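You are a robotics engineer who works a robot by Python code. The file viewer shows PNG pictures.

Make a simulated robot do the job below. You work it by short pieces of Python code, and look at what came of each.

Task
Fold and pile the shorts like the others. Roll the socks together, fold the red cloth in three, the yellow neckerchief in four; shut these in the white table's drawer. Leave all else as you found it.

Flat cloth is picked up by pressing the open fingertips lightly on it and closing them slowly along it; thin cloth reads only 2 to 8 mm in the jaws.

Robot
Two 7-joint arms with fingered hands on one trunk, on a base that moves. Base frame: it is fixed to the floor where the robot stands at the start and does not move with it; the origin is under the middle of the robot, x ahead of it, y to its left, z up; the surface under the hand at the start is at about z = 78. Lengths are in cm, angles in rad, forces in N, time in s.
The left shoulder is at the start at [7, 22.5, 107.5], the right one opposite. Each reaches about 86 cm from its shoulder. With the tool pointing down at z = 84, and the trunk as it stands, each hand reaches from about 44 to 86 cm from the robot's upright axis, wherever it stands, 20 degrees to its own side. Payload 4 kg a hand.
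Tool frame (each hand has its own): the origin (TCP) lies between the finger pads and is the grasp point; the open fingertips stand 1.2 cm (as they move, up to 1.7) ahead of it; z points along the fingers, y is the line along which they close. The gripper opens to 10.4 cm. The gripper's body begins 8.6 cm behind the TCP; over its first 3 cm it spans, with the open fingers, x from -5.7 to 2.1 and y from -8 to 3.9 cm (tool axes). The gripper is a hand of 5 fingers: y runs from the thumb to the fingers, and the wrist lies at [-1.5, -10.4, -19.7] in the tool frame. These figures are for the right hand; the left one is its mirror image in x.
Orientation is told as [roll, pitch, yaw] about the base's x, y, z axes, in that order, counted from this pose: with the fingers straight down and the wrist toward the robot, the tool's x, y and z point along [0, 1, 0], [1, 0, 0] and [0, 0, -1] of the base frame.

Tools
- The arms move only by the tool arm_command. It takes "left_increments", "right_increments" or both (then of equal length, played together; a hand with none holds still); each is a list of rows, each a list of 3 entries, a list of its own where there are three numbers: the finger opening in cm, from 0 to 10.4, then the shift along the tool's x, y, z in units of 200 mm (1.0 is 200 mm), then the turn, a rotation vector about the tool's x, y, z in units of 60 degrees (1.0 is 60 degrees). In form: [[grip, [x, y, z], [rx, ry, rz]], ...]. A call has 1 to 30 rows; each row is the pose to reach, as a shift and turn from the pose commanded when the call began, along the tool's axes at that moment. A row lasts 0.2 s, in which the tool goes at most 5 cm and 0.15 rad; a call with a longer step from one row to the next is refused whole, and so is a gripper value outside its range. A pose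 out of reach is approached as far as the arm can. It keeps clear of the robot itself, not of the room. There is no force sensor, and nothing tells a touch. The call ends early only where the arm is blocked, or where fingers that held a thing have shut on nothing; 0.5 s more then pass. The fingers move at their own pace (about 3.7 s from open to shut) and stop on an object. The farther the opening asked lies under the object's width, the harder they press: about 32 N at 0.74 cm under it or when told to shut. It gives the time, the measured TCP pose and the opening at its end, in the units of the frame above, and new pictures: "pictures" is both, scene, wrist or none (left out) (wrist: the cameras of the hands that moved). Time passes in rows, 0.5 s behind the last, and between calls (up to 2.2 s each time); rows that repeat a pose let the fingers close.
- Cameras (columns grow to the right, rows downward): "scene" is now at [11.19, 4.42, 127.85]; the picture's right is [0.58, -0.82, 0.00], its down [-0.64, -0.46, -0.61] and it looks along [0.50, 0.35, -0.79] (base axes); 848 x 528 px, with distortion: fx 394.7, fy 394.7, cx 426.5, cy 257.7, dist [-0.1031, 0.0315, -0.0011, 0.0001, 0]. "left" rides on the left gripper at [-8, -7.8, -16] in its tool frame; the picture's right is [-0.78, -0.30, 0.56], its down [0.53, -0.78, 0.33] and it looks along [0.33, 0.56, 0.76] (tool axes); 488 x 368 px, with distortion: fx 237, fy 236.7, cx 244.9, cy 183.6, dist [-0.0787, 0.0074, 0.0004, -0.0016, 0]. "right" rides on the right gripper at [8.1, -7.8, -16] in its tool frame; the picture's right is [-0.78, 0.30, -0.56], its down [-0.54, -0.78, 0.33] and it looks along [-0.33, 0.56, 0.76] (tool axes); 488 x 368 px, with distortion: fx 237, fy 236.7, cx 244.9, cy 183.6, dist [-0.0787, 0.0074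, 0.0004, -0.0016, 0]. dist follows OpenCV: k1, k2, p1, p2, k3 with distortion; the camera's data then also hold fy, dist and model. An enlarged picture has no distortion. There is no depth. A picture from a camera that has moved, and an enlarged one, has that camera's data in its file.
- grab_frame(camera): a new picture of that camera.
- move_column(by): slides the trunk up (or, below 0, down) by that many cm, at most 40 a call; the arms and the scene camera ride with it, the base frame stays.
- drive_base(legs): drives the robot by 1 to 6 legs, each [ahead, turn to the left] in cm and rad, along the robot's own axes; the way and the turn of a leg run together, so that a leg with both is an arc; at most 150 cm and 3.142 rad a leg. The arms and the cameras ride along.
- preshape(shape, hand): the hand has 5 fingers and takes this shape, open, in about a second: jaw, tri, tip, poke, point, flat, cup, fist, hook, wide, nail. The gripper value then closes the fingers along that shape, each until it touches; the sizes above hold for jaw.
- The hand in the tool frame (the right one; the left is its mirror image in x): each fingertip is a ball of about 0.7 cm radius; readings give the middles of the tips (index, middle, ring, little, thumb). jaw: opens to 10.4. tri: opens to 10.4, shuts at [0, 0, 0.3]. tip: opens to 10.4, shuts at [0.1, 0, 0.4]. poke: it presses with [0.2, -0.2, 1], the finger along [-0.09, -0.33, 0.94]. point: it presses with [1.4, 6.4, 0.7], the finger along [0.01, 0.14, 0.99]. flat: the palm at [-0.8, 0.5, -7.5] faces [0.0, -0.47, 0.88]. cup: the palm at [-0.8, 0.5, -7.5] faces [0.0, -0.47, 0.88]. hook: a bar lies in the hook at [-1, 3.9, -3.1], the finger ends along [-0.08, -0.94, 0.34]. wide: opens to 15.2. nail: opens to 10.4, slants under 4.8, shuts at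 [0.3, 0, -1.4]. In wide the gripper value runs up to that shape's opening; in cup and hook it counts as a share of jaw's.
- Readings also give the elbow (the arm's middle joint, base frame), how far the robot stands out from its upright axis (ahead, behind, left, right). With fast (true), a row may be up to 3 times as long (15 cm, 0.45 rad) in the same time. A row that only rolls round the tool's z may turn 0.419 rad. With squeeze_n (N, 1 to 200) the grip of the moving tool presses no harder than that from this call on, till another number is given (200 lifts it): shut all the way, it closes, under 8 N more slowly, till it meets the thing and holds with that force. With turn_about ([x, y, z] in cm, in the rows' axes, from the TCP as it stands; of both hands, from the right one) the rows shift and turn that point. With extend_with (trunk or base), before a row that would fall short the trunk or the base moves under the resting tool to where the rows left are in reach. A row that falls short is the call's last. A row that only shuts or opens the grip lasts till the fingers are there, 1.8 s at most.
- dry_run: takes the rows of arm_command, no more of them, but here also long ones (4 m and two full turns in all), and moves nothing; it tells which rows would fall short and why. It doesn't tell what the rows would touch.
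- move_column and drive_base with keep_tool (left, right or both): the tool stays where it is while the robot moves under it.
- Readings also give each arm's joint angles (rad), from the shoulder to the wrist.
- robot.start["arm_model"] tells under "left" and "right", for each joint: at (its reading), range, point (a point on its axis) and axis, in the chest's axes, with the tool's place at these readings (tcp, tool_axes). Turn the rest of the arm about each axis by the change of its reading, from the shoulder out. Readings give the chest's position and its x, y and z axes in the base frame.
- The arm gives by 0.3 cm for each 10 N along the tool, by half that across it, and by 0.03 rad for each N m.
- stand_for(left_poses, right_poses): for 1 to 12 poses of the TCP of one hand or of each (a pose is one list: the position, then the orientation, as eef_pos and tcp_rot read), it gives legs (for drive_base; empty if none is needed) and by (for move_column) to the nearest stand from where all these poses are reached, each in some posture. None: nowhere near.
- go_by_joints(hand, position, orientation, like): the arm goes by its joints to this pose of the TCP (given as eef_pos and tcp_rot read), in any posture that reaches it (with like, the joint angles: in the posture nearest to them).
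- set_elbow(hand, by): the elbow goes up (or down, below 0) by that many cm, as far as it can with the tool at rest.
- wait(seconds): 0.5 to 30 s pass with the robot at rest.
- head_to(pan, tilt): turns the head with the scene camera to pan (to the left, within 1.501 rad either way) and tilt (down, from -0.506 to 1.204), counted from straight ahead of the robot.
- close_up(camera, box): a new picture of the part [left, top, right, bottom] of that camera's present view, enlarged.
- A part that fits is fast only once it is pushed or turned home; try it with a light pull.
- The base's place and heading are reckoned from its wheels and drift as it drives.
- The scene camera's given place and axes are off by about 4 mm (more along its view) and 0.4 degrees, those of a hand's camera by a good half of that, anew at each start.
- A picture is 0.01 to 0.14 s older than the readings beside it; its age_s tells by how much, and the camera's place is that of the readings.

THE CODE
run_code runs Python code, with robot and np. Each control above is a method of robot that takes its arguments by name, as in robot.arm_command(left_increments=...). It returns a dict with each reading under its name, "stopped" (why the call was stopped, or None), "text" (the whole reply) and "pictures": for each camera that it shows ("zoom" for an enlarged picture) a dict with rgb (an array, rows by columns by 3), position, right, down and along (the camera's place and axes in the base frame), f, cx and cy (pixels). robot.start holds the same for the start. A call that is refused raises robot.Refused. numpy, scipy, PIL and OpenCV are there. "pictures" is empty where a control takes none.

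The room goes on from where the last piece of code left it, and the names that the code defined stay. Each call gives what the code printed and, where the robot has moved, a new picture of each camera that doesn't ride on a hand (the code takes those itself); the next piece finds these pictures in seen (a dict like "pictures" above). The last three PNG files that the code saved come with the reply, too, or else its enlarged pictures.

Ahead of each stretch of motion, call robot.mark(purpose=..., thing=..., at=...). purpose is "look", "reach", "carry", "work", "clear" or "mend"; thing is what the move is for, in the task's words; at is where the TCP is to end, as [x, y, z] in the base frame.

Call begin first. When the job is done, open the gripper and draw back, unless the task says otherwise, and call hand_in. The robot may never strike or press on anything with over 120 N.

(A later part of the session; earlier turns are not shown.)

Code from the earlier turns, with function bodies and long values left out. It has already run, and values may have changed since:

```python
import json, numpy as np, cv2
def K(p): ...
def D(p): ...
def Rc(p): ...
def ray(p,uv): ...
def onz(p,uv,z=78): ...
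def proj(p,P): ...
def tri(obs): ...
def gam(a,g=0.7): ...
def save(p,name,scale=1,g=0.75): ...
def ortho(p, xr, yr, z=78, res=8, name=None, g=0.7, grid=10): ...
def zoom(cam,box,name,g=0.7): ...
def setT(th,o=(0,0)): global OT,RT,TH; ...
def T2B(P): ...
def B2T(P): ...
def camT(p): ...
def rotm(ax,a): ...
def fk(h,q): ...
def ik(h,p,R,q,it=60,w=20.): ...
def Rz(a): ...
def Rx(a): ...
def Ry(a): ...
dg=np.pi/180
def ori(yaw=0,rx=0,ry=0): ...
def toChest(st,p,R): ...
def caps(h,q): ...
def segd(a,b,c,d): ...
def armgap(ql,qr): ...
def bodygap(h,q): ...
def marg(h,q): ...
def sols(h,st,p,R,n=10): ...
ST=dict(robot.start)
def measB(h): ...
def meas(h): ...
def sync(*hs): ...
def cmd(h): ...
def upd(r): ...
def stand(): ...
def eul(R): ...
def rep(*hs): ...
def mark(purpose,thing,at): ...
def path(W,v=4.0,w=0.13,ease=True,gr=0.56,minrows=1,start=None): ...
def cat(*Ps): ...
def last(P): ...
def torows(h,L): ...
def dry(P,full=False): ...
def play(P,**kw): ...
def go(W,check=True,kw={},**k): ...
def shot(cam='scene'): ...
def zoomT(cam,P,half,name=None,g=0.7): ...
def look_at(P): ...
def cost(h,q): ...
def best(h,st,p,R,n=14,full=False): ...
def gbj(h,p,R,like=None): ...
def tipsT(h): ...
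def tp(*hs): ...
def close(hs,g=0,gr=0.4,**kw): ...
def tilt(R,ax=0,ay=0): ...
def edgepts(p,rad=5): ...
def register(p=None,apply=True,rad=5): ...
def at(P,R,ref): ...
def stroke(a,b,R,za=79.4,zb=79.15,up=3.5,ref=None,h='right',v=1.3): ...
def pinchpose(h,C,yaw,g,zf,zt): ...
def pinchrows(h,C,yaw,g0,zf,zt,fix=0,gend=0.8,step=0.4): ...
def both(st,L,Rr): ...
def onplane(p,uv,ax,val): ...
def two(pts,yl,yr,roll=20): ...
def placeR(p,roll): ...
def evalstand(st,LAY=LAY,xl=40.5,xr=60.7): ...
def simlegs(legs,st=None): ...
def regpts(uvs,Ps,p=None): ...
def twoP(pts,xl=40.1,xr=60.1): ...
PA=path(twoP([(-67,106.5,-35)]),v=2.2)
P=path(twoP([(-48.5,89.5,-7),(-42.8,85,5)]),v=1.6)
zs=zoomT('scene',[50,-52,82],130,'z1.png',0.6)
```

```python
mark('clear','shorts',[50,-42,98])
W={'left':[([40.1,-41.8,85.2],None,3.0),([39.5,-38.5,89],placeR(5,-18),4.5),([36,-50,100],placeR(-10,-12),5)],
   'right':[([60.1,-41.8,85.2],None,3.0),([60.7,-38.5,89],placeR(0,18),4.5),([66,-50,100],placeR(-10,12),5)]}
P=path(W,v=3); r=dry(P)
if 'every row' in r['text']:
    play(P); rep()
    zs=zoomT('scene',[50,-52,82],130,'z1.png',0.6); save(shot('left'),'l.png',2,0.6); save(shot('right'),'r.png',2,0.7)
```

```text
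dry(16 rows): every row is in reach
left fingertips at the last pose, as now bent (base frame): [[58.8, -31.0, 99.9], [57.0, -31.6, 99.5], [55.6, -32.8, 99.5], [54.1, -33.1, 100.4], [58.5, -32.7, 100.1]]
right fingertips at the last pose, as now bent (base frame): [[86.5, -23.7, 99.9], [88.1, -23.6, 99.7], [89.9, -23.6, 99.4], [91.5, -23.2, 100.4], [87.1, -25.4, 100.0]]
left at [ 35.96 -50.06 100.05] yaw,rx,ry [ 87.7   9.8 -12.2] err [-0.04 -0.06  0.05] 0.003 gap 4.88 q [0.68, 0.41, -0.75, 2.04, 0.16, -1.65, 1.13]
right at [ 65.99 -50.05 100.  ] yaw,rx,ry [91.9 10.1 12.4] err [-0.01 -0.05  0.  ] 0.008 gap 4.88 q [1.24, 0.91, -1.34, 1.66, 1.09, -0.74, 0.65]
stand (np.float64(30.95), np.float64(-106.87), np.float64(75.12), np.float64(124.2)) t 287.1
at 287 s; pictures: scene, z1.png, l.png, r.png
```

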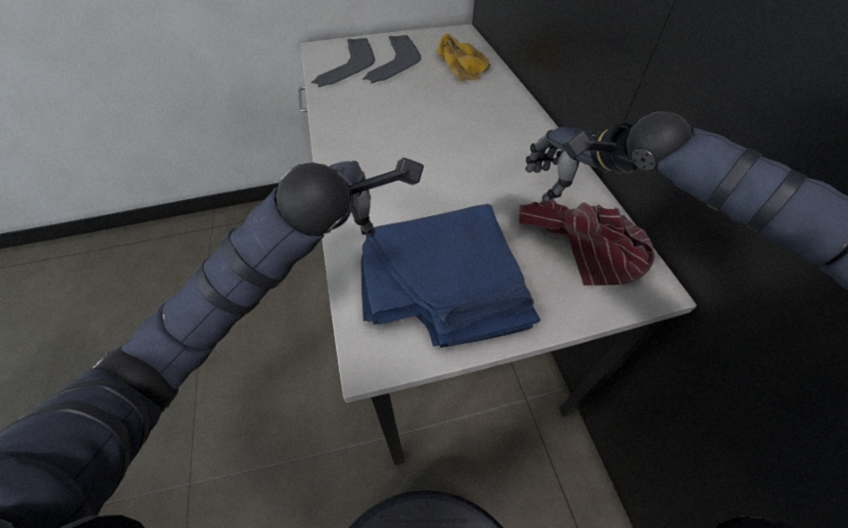

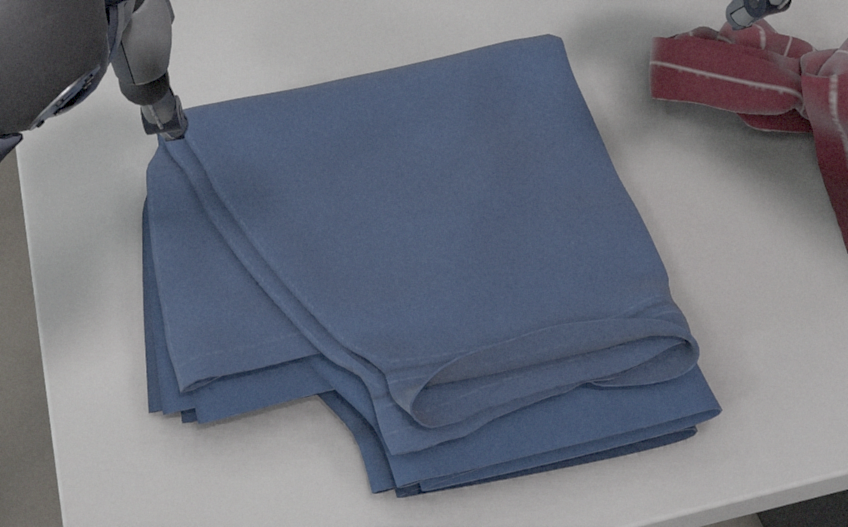

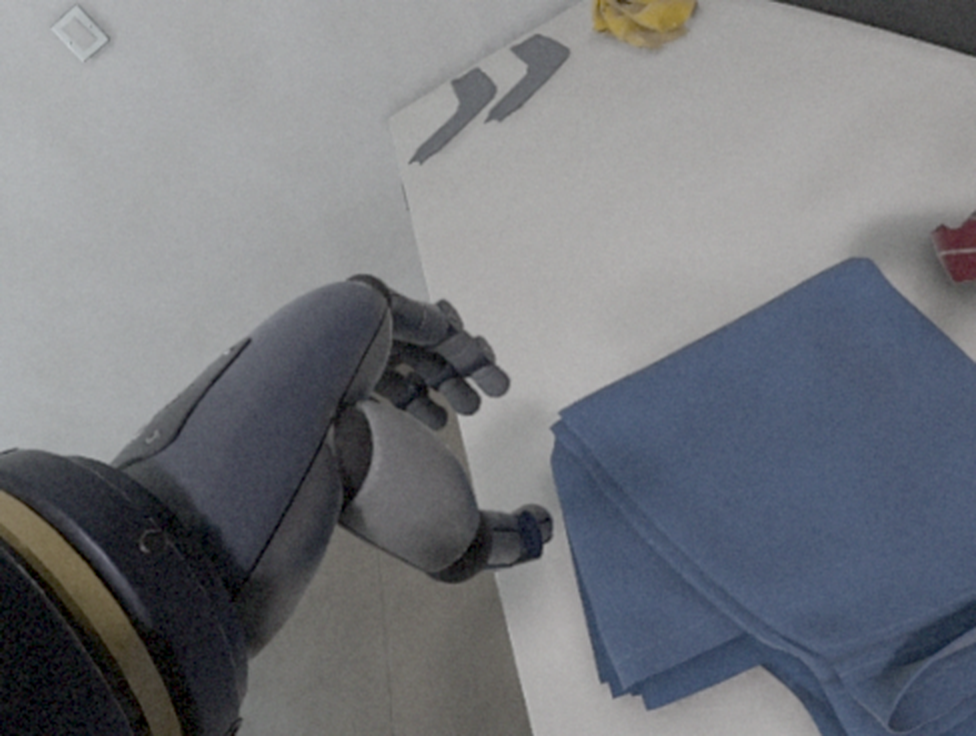

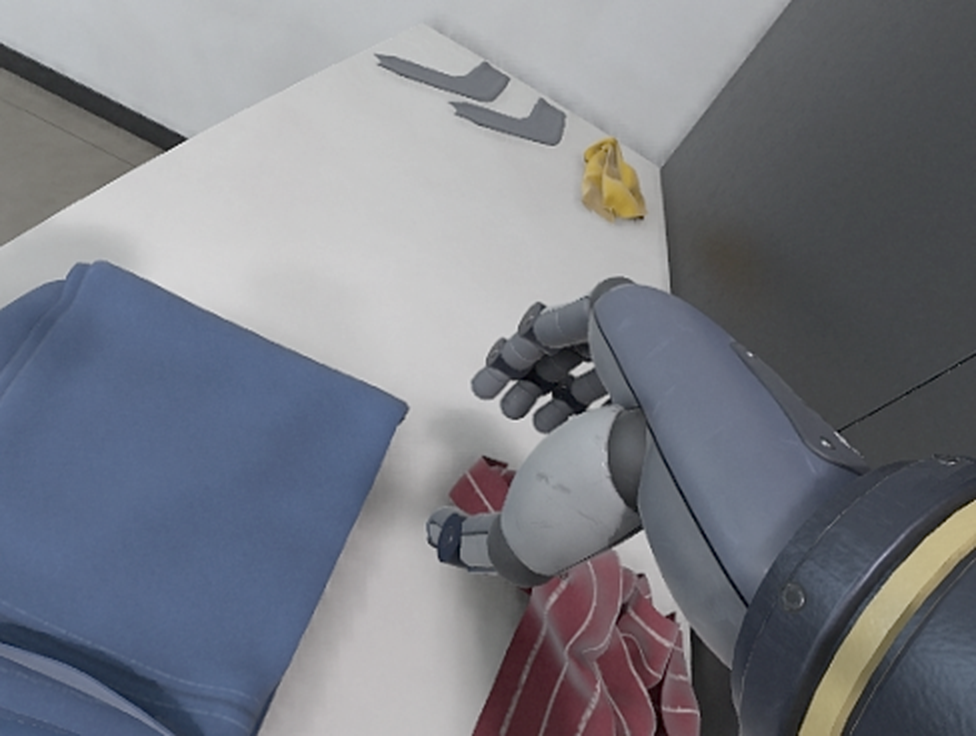

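```python
print(tri([(zs,(560,324)),(camT(robot.grab_frame(camera='left')['pictures']['left']),(970/2,628/2))]))
mark('work','shorts',[52,-68,83.6])
R=ori(85)
P=path({'left':[([50,-50,88],R,2.5),([52.5,-54,84.0],R,2.0)]})
P2=path({'left':[([52.5,-60,83.6],),([52.5,-68,83.5],)]},v=1.5,start=last(P))
P3=path({'left':[([48,-68,92],ori(85,0,0),4)]},start=last(P2))
r=dry(cat(P,P2,P3))
```

```text
(array([ 53.20242243, -60.72667475,  85.57948644]), [1.86, 1.86])
dry(27 rows): every row is in reach
left fingertips at the last pose, as now bent (base frame): [[74.6, -43.9, 91.6], [72.9, -44.1, 91.6], [71.2, -44.3, 92.0], [69.8, -44.4, 93.2], [75.0, -50.2, 91.7]]
at 287 s; pictures: scene
```

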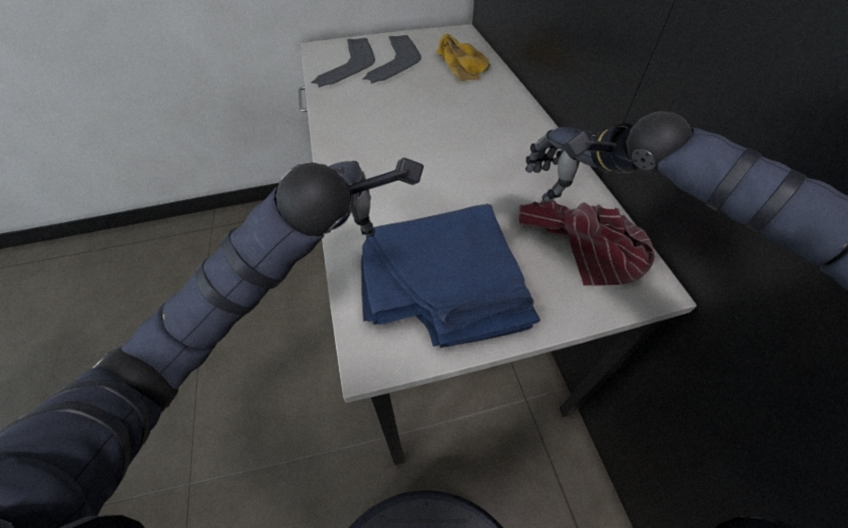

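```python
P=path({'left':[([48,-50,90],R,2.5),([52.5,-54,84.0],R,2.0)],'right':[([76,-53,101],ori(70),5),([81,-56,100],ori(55),5)]})
play(P); play(cat(P2,P3)); rep()
zs=zoomT('scene',[50,-56,82],130,'z1.png',0.6); save(shot('left'),'l.png',2,0.6); pr=shot('right'); save(pr,'r.png',2,0.7)
```

```text
left at [ 48.01 -68.04  92.  ] yaw,rx,ry [85.1  0.1 -0. ] err [ 0.01 -0.04  0.  ] 0.002 gap 3.98 q [0.8, 0.06, -1.32, 1.92, 0.16, -2.0, 1.5]
right at [ 81.03 -56.01  99.99] yaw,rx,ry [54.8  0.2  0.1] err [ 0.03 -0.01 -0.01] 0.005 gap 4.88 q [1.34, 1.03, -1.4, 1.66, 0.89, -1.22, 1.09]
stand (np.float64(30.97), np.float64(-106.9), np.float64(75.12), np.float64(124.21)) t 293.6
at 294 s; pictures: scene, z1.png, l.png, r.png
```

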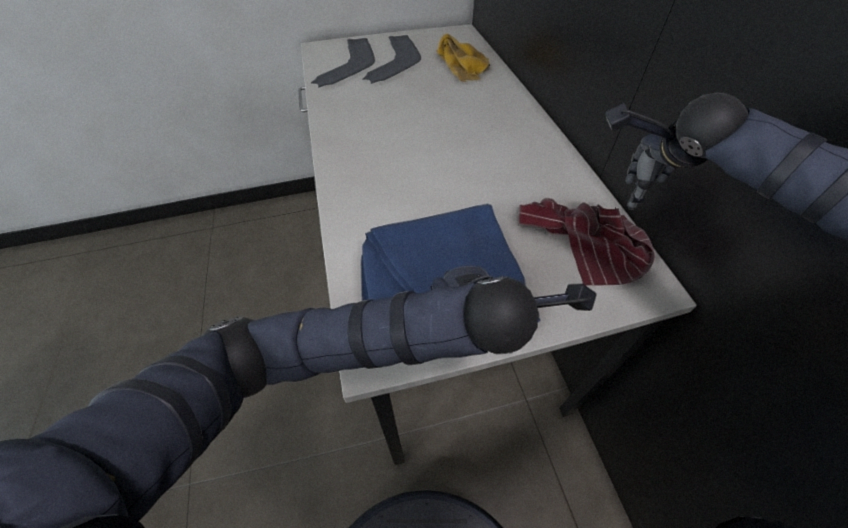

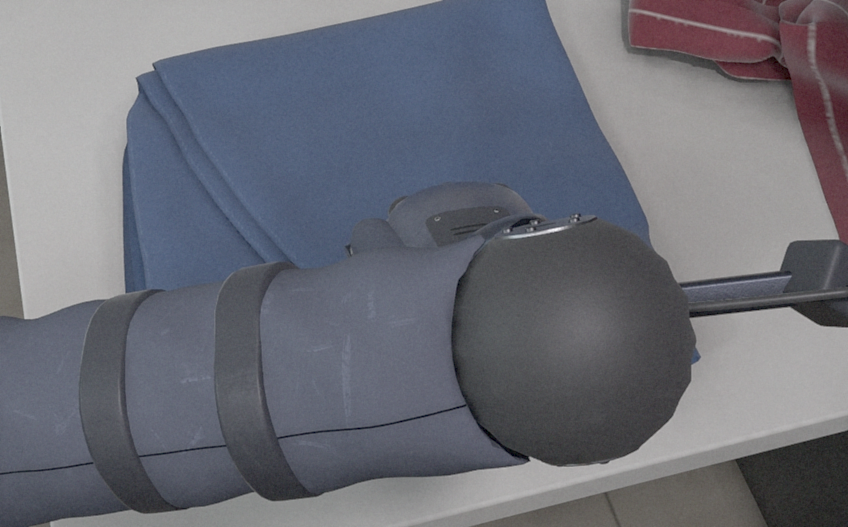

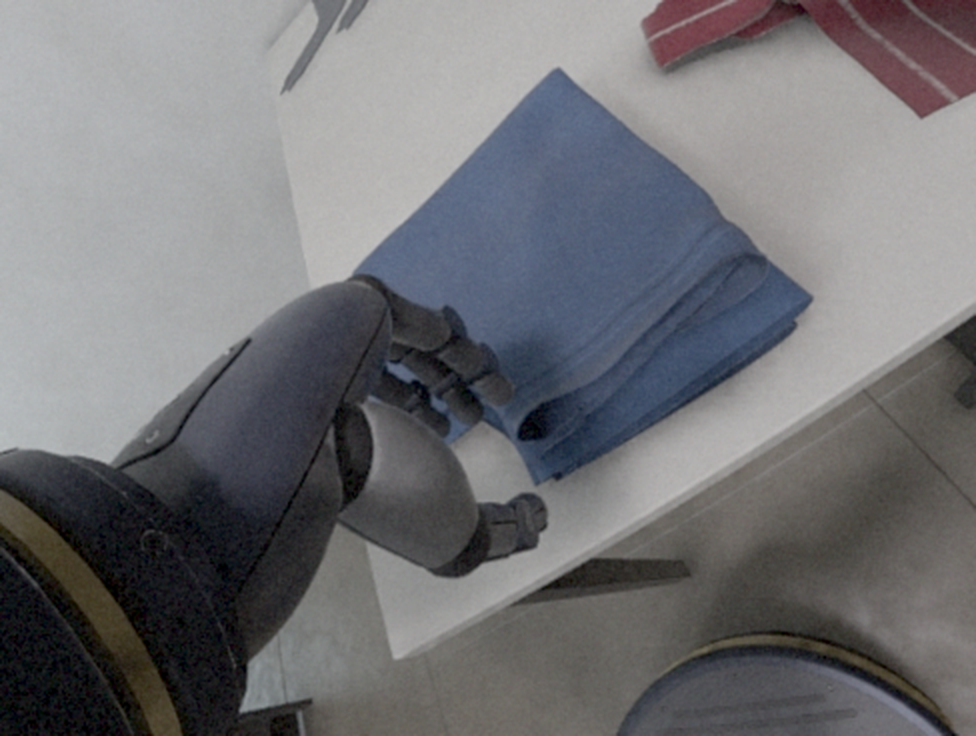

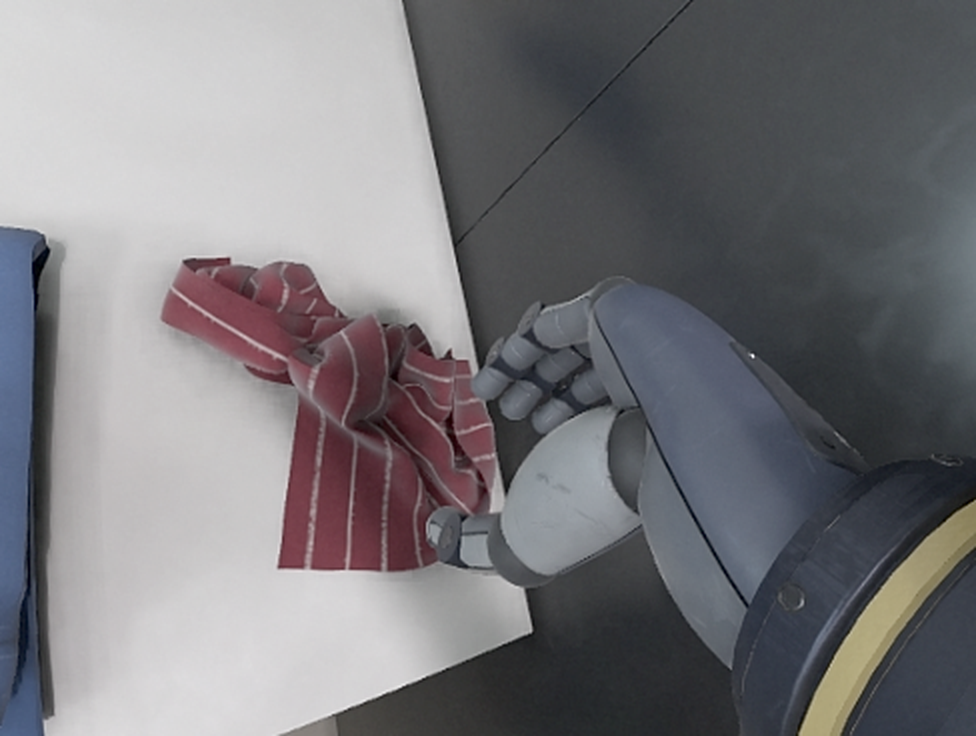

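```python
zr=zoomT('right',[84,-50,79],110); ortho(zr,(65,102),(-68,-28),z=78.1,name='o0.png',res=20,grid=5)
print(onz(pr,[(278/2,568/2)],78.1)); zoomT('left',[53,-62,82],70,'l.png',0.6);
```

```text
[ 76.91501998 -59.48562622  78.1       ]
at 294 s; pictures: o0.png, l.png
```

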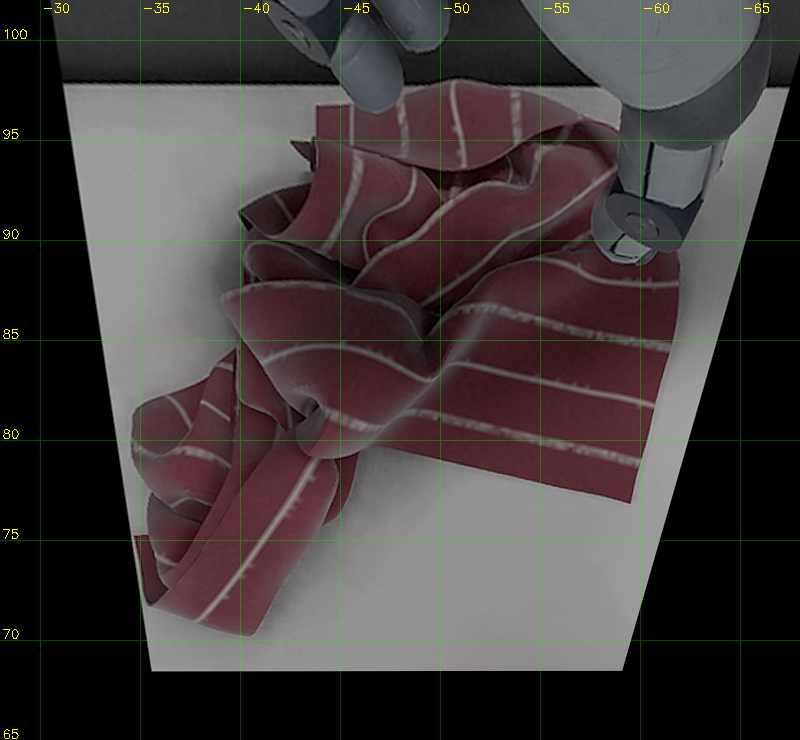

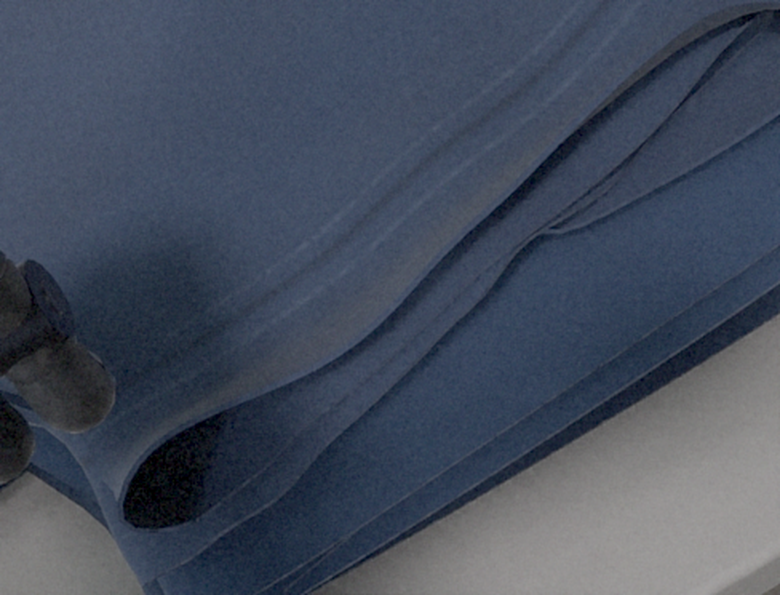

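```python
C=[80.4,-56.9]; p,R,g=pinchpose('right',C,40,4.5,77.92,77.9)
mark('reach','red cloth',p)
W={'right':[(p+[0,0,5],R,4.5),(p,R,g)],'left':[([36,-64,99],ori(75,0,-5),5),([28,-62,102],ori(70,0,-10),6)]}
P=path(W,v=3); r=dry(P)
if 'every row' in r['text']:
    play(P); rep('right'); tp('right')
    play({'right':pinchrows('right',C,40,4.5,77.92,77.9,fix=0,gend=0.4)}); rep('right'); tp('right')
    zoomT('right',[80,-57,79],90,'r.png',0.7)
```

```text
dry(11 rows): every row is in reach
left fingertips at the last pose, as now bent (base frame): [[54.6, -43.6, 101.9], [52.9, -43.4, 101.6], [51.2, -43.2, 101.7], [49.6, -42.9, 102.7], [53.4, -49.0, 101.6]]
right fingertips at the last pose, as now bent (base frame): [[104.5, -25.2, 78.6], [105.9, -26.2, 78.6], [107.2, -27.2, 79.0], [108.6, -27.9, 80.2], [101.2, -30.7, 78.5]]
right at [ 80.4  -56.86  79.2 ] yaw,rx,ry [40.   0.6 -0.5] err [0.   0.04 0.26] 0.005 gap 4.6 q [1.02, 0.82, -1.52, 1.39, 0.52, -1.05, 1.58]
stand (np.float64(30.9), np.float64(-106.95), np.float64(75.12), np.float64(124.05)) t 296.9
right tips [[0.54, 2.97, 0.32], [-1.1, 3.02, 0.38], [-2.85, 3.0, 0.14], [-4.36, 3.2, -1.15], [0.0, -3.14, 0.28]] low z [78.22 78.16 78.4  79.69 78.18]
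right at [ 80.46 -56.87  79.09] yaw,rx,ry [40.   1.9 -1.9] err [0.06 0.03 0.14] 0.004 gap 0.74 q [1.01, 0.82, -1.52, 1.41, 0.46, -1.06, 1.62]
stand (np.float64(30.93), np.float64(-106.94), np.float64(75.12), np.float64(124.05)) t 299.8
right tips [[1.18, 0.96, 0.23], [-1.13, 1.38, 0.44], [-2.84, 0.73, 0.13], [-4.33, 0.9, -1.22], [0.25, 0.39, -0.22]] low z [78.21 78.01 78.28 79.63 78.63]
at 300 s; pictures: scene, r.png
```

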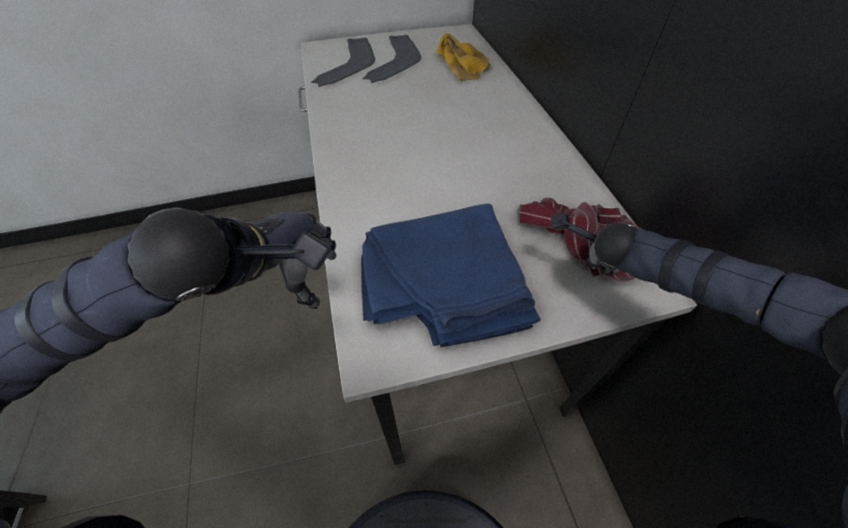

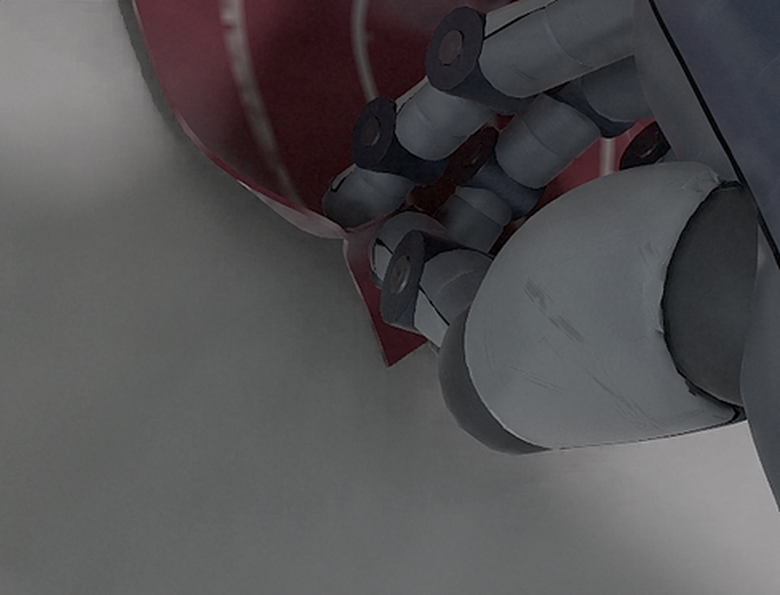

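```python
import inspect, time
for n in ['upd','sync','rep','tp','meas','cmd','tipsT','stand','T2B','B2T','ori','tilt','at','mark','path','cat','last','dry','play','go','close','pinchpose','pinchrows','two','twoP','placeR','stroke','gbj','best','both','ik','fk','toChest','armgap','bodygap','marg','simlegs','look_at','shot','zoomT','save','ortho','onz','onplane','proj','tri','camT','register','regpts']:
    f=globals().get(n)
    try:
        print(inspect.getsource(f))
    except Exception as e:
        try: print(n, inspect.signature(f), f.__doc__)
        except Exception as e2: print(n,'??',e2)
rep()
```

```text
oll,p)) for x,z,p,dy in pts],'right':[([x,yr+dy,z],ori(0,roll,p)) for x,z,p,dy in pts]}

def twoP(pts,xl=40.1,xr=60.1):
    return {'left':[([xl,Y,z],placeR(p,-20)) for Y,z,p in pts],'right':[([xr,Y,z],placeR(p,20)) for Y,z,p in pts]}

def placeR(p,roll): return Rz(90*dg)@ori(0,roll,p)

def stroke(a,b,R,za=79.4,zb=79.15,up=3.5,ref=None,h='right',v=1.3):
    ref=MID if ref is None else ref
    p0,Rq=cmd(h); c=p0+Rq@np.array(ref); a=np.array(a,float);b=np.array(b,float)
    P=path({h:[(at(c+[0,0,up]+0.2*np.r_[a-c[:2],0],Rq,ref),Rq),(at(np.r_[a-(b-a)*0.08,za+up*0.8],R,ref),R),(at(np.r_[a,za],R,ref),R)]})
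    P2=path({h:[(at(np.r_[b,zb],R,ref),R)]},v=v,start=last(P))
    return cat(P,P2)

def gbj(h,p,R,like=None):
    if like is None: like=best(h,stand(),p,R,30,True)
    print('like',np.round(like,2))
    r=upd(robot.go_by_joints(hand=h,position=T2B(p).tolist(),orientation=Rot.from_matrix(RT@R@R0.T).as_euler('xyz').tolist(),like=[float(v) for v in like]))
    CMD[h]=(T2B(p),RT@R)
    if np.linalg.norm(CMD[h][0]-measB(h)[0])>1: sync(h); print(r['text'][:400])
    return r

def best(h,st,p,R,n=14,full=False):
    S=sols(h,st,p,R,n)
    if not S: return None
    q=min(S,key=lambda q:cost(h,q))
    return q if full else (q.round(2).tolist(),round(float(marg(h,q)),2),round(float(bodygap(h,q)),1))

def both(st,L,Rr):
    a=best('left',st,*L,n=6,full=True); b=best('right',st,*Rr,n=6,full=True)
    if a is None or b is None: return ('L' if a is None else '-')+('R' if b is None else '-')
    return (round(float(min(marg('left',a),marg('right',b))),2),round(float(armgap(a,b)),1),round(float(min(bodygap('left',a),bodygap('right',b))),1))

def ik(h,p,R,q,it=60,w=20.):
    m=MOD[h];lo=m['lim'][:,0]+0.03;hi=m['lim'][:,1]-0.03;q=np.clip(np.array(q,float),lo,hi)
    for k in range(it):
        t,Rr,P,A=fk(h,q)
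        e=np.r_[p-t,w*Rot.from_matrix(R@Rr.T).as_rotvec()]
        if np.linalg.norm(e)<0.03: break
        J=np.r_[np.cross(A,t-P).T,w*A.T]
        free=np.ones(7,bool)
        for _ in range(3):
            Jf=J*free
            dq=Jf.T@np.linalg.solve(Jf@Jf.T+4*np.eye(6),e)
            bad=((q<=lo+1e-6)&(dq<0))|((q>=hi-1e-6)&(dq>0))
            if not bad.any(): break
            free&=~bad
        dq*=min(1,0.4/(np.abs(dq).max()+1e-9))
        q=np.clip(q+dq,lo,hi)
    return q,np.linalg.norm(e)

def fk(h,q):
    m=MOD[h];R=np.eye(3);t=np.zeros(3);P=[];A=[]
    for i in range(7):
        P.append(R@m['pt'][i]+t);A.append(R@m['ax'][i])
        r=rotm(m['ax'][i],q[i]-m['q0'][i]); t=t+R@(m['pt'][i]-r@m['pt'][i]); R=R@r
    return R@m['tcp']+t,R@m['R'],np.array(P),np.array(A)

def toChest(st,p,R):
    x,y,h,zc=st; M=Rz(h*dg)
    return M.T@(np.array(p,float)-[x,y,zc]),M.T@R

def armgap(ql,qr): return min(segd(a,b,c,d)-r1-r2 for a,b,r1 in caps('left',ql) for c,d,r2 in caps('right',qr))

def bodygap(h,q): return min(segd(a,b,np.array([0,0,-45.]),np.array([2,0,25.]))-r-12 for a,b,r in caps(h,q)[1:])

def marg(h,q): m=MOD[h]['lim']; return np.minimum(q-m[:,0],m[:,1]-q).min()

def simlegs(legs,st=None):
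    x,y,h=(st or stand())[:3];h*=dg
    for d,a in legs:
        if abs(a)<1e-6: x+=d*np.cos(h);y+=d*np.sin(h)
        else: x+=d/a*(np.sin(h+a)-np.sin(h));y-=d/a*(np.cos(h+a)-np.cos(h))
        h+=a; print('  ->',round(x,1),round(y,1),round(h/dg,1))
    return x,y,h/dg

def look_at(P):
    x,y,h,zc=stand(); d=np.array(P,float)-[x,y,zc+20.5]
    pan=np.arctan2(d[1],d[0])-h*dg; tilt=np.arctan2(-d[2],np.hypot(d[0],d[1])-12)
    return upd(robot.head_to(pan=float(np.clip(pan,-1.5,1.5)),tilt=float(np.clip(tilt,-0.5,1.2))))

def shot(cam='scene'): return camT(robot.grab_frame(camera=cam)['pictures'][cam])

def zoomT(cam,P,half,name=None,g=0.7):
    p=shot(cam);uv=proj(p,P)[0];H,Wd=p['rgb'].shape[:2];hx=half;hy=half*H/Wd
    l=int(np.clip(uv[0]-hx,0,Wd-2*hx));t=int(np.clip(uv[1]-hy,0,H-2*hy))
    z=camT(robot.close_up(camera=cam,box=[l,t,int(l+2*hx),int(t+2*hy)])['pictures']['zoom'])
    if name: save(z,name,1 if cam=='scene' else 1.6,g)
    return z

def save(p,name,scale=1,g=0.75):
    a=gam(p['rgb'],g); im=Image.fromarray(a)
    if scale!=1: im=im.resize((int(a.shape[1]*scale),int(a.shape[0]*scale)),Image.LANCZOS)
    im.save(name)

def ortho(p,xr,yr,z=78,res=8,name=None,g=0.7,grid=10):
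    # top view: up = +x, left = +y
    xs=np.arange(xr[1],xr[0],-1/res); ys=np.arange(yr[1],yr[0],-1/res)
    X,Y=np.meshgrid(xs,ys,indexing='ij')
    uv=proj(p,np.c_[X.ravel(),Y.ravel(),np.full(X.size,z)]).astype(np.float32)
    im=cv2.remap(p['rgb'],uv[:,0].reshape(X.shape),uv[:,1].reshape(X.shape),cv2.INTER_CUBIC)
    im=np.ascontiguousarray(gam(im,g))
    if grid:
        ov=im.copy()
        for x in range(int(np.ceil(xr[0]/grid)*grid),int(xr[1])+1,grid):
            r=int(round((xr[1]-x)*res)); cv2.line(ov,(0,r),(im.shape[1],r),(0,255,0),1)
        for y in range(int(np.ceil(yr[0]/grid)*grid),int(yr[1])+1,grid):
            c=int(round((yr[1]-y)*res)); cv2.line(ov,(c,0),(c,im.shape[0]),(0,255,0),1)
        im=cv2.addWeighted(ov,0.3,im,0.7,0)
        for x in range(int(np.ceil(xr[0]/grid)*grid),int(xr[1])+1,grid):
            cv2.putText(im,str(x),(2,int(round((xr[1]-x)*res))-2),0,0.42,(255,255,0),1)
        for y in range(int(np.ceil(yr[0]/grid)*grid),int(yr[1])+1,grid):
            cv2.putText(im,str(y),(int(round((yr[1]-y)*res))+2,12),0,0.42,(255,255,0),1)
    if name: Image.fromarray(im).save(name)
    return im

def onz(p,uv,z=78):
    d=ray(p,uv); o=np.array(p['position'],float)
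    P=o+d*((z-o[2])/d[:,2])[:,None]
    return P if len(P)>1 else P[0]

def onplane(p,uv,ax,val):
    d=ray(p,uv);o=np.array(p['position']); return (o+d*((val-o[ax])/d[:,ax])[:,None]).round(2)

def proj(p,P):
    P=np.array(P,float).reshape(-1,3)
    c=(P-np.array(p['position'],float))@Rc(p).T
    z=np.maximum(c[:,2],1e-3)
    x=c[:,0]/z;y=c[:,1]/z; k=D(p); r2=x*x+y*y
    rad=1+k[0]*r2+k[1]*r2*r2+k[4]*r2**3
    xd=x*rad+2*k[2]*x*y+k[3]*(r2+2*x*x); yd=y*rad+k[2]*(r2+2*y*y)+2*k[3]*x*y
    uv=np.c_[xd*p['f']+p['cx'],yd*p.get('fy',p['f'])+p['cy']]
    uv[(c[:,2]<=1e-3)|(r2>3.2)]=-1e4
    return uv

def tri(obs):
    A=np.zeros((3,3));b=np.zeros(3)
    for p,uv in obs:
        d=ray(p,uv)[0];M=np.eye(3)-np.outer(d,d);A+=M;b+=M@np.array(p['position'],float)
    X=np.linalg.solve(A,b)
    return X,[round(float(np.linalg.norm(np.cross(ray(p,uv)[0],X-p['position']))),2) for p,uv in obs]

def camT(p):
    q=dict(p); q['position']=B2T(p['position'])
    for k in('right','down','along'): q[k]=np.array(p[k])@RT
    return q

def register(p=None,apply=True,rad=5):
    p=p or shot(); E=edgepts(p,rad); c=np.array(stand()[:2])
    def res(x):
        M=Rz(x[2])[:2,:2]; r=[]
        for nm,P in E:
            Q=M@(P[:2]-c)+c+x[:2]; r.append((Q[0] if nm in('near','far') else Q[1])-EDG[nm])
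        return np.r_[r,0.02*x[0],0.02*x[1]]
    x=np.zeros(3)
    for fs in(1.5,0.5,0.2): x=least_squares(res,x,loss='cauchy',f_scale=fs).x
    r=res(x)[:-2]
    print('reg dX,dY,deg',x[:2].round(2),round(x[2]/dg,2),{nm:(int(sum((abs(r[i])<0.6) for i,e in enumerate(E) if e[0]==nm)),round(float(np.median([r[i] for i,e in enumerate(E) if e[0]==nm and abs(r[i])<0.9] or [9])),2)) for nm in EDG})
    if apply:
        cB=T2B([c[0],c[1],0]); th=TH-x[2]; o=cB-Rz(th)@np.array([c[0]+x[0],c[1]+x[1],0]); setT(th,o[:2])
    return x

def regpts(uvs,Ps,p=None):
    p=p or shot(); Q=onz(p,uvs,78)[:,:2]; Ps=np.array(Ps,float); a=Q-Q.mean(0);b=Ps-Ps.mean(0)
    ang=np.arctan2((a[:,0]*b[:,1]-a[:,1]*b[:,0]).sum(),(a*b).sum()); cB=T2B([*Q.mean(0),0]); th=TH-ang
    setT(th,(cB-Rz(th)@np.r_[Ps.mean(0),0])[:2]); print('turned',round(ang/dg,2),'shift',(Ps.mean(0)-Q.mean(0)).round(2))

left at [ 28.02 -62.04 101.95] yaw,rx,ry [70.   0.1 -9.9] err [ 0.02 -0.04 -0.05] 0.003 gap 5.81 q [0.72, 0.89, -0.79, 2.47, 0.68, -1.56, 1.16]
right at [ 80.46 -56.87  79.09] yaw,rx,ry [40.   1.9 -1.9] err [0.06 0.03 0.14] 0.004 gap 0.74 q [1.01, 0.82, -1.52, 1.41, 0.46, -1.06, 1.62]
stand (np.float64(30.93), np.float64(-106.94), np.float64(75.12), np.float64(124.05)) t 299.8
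at 300 s; pictures: none, as the robot has not moved
```

```python
s=shot(); save(s,'s.png',1.3,0.7)
w=shot('right'); save(w,'w.png',1.6,0.7)
```

```text
at 301 s; pictures: s.png, w.png
```

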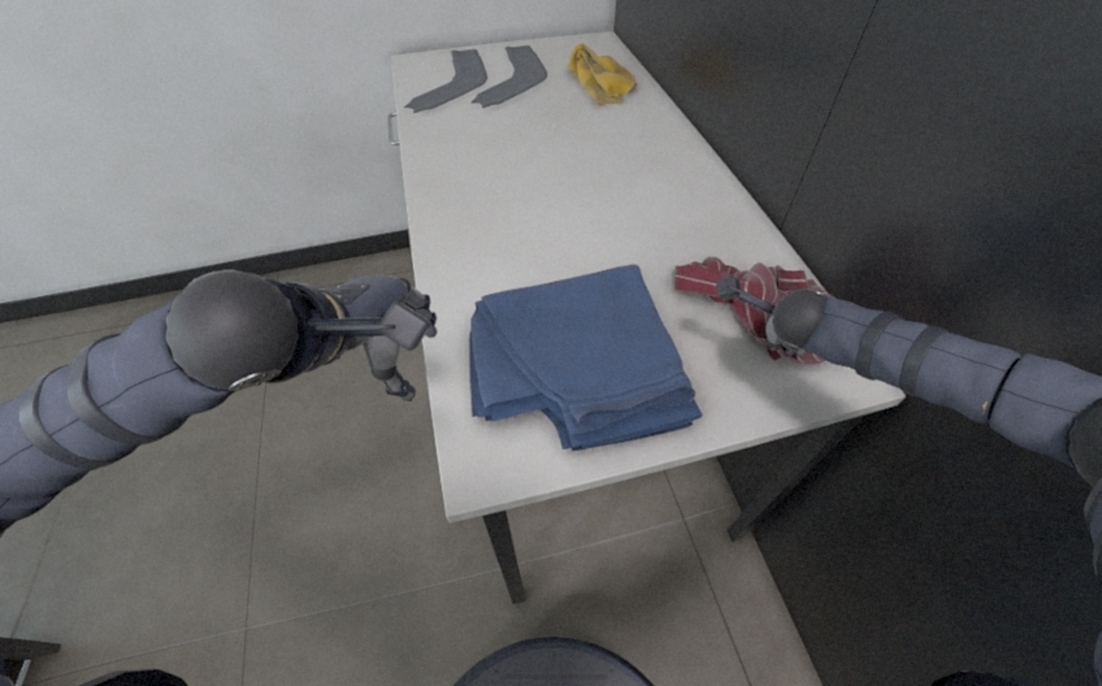

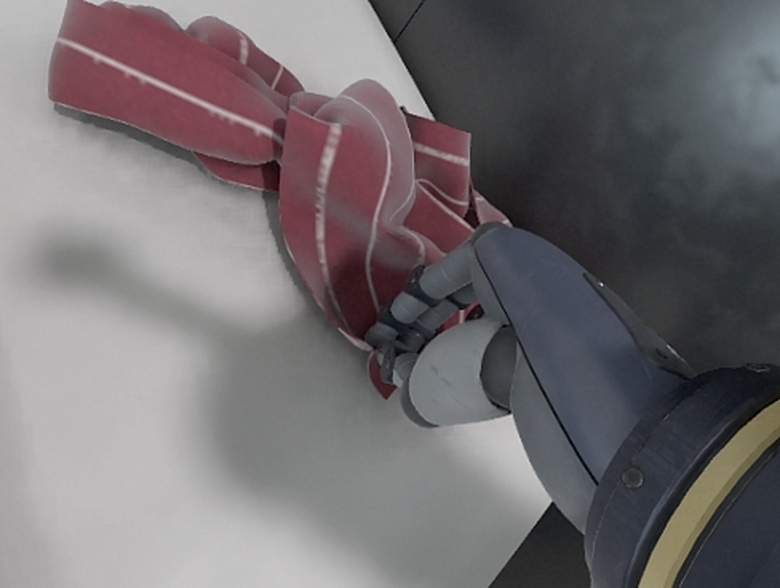

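```python
def H(yaw=0,rx=0,ry=0,hd=None):
    hd=stand()[2] if hd is None else hd
    return Rz(hd*dg)@ori(yaw,rx,ry)
def RP(a,l,z,st=None):
    x,y,h,_=st or stand(); return np.r_[np.array([x,y])+Rz(h*dg)[:2,:2]@np.array([a,l],float),z]
W={'right':[([80.2,-56.8,86],H(-35,0,-3)),([79.5,-56,105],H(-25,5,-25)),([78,-56,125],H(-12,5,-55)),([75,-57,146],H(0,0,-80))]}
P=path(W,v=3.2)
r=dry(P)
for p,R in W['right']: print(p,best('right',stand(),p,R))
print({k:v for k,v in ST.items() if 'elbow' in k or 'stands' in k or 'out' in k})
```

```text
dry(24 rows): every row is in reach
right fingertips at the last pose, as now bent (base frame): [[97.5, -29.1, 147.0], [99.1, -29.1, 147.2], [100.8, -29.5, 146.5], [102.1, -30.7, 146.9], [98.3, -29.9, 146.4]]
[80.2, -56.8, 86] ([0.49, 0.59, -0.45, 1.57, 0.16, -1.37, 0.99], 0.64, 28.2)
[79.5, -56, 105] ([0.5, 0.78, -0.28, 1.97, 0.33, -1.29, 0.97], 0.55, 32.1)
[78, -56, 125] ([0.58, 0.82, -0.11, 2.15, 0.3, -1.02, 0.83], 0.37, 32.4)
[75, -57, 146] ([1.01, 0.75, -0.21, 2.08, 0.21, -0.92, 0.62], 0.43, 31.1)
{'left_elbow': [20.6, -66.0, 108.6], 'right_elbow': [113.1, -62.0, 111.3], 'stands out': [65.0, 27.0, 55.0, 52.0], "left joints allow a turn about the tool's z of": [4.189, -1.571], "right joints allow a turn about the tool's z of": [1.571, -0.873]}
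at 301 s; pictures: scene
```

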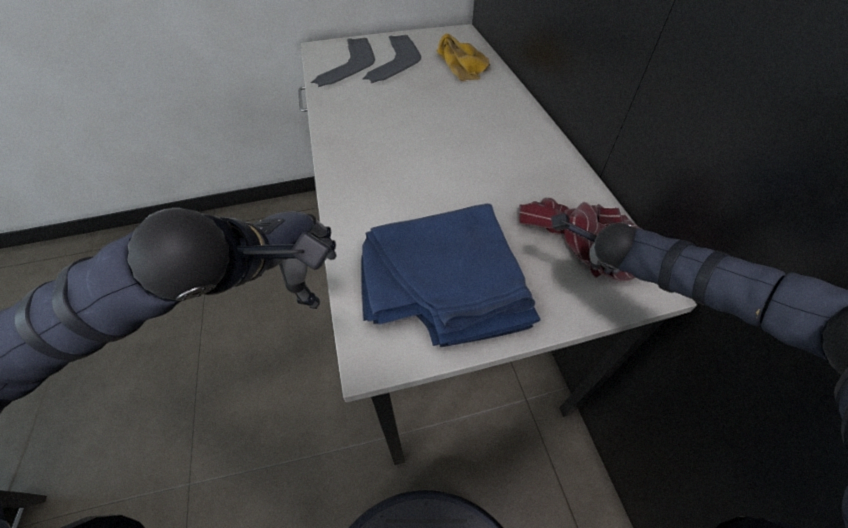

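```python
print(B2T(ST['right_elbow']))
mark('carry','red cloth',[75,-57,146])
play(P); rep('right'); print(B2T(ST['right_elbow']))
upd(robot.head_to(pan=-0.35,tilt=0.5)); 
s=shot(); save(s,'s.png',1.3,0.6)
w=shot('left'); save(w,'w.png',1.6,0.6)
```

```text
[ 81.67755748 -92.13783007 111.3       ]
right at [ 75.06 -57.08 146.07] yaw,rx,ry [ 32.9  72.2 -55.8] err [ 0.06 -0.08  0.07] 0.002 gap 0.51 q [1.6, 1.21, -1.07, 2.09, 0.03, -0.84, 1.38]
stand (np.float64(30.95), np.float64(-106.88), np.float64(75.12), np.float64(124.14)) t 306.1
[  87.1069447  -100.75651642  125.4       ]
at 308 s; pictures: scene, s.png, w.png
```

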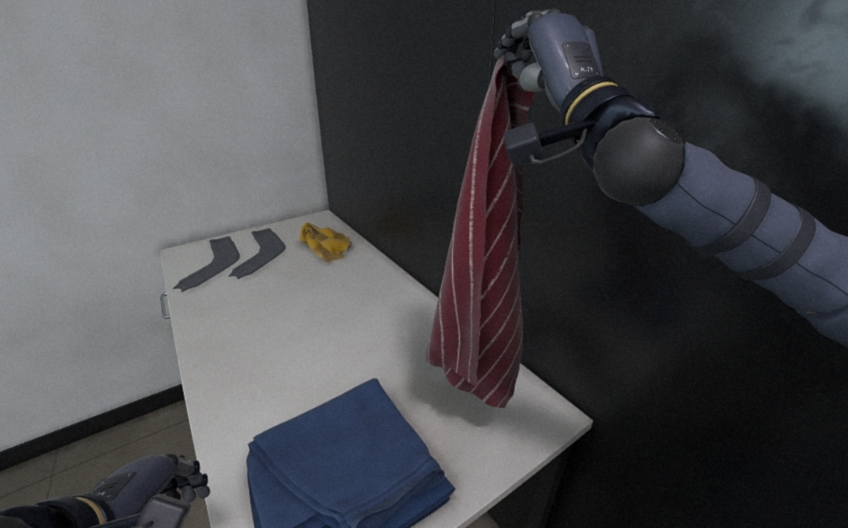

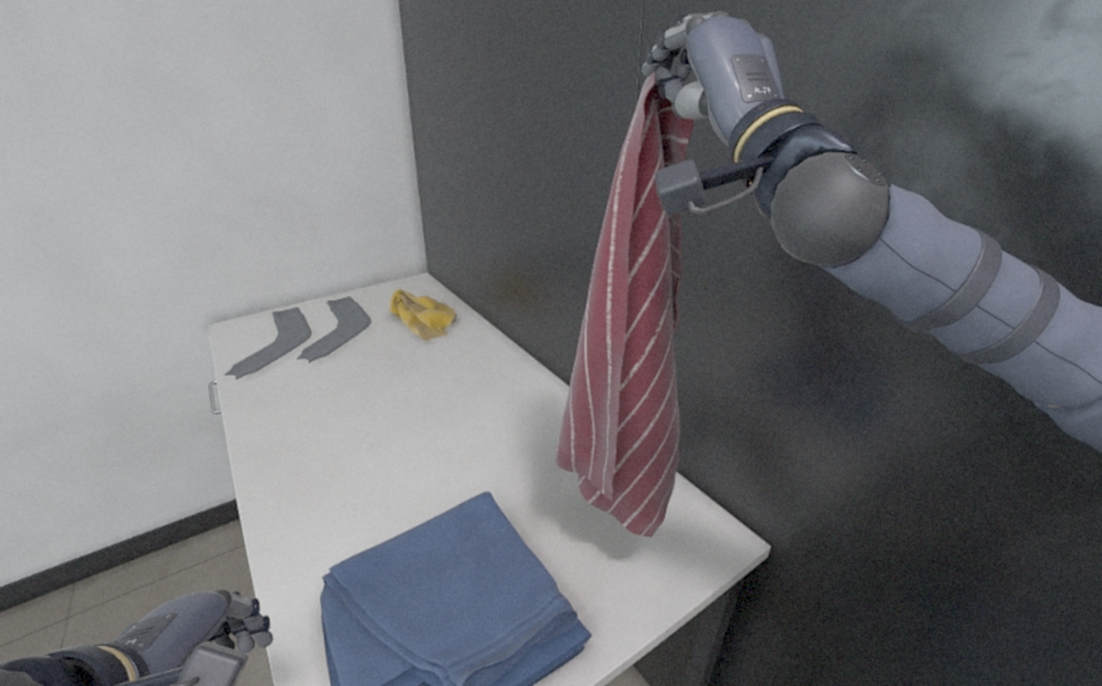

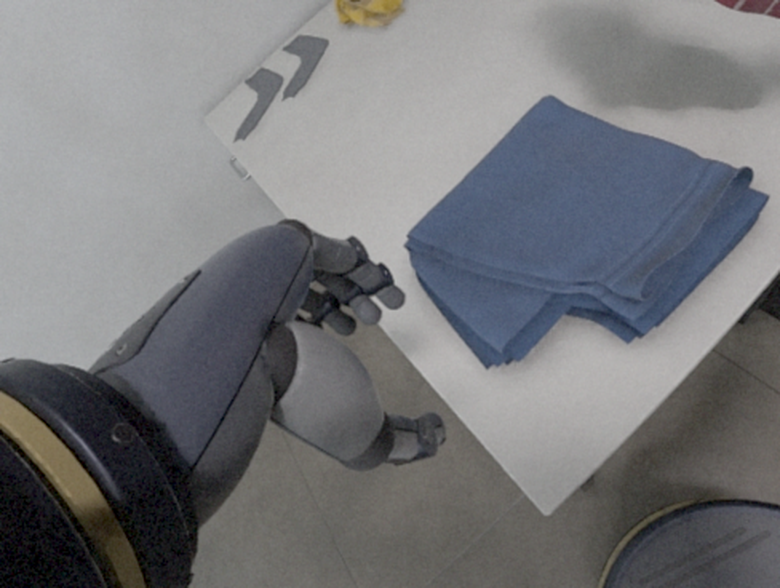

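```python
z1=camT(robot.close_up(camera='scene',box=[380,250,660,424])['pictures']['zoom']); save(z1,'z1.png',1.2,0.6)
z2=camT(robot.close_up(camera='scene',box=[380,20,760,256])['pictures']['zoom']); save(z2,'z2.png',1.2,0.6)
wr=shot('right'); save(wr,'w.png',1.8,0.6)
def onvert(p,uv,C):
    d=ray(p,uv);o=np.array(p['position']); n=np.r_[np.array(C[:2])-o[:2],0]; n/=np.linalg.norm(n)
    return (o+d*(((np.r_[C[:2],0]-o)@n)/(d@n))[:,None]).round(1)
print(onvert(s,np.array([[650,536],[612,498],[558,466],[680,275],[690,125]])/1.3,[75,-56]))
```

```text
[[ 79.1 -60.   84.8]
 [ 74.7 -55.7  92. ]
 [ 69.  -50.2  97.1]
 [ 78.7 -59.6 126.9]
 [ 78.2 -59.1 142.5]]
at 312 s; pictures: z1.png, z2.png, w.png
```

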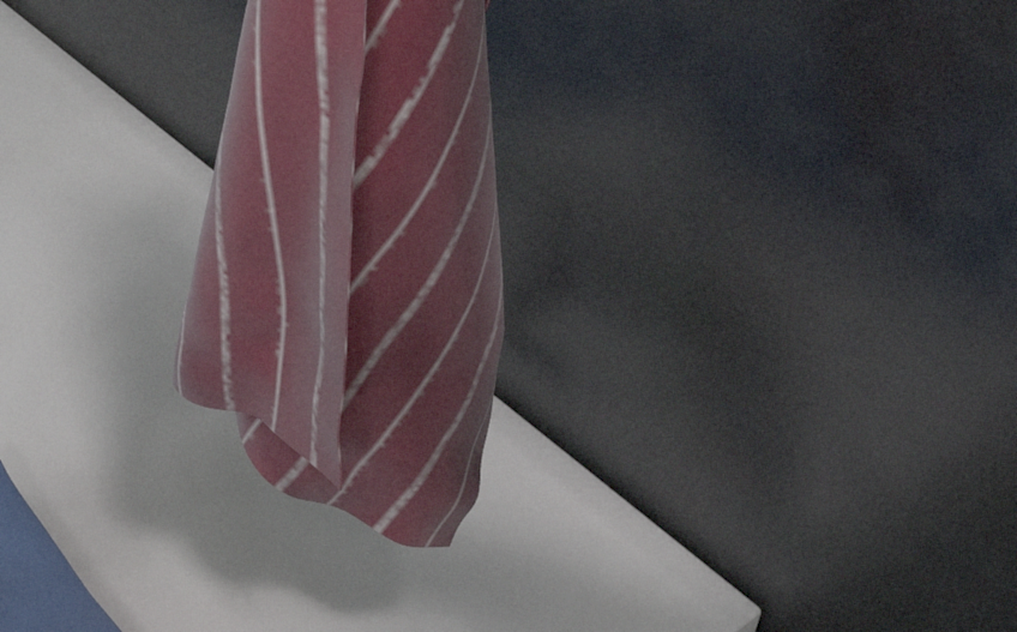

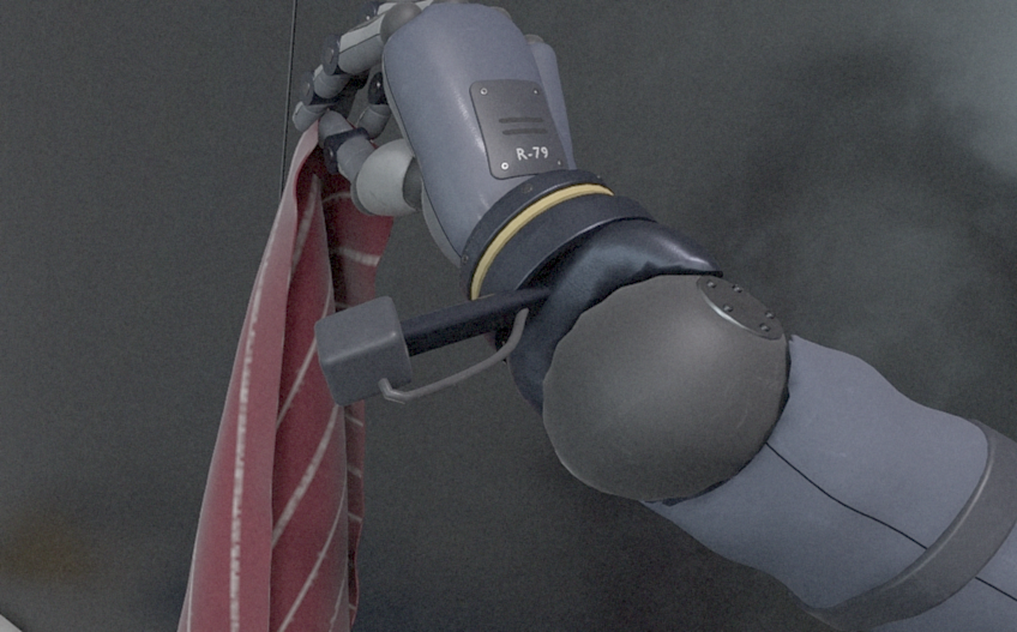

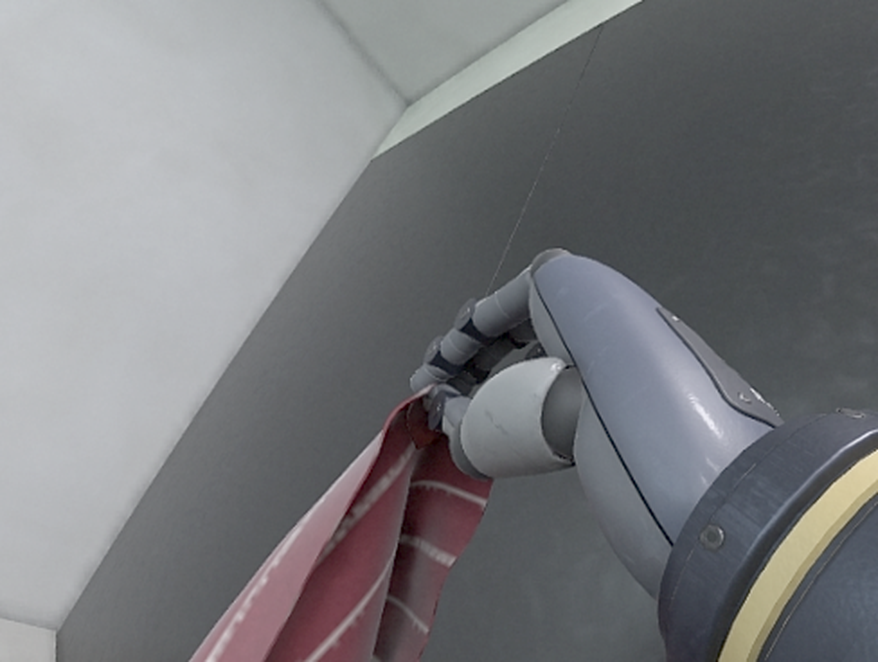

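```python
mark('look','way to the table front',[75,-57,146])
upd(robot.head_to(pan=1.1,tilt=0.8))
s=shot(); save(s,'s.png',1.3,0.6)
ortho(s,(-120,60),(-160,90),z=0,res=4,name='o.png',g=0.6,grid=20)
```

```text
at 314 s; pictures: scene, s.png, o.png
```

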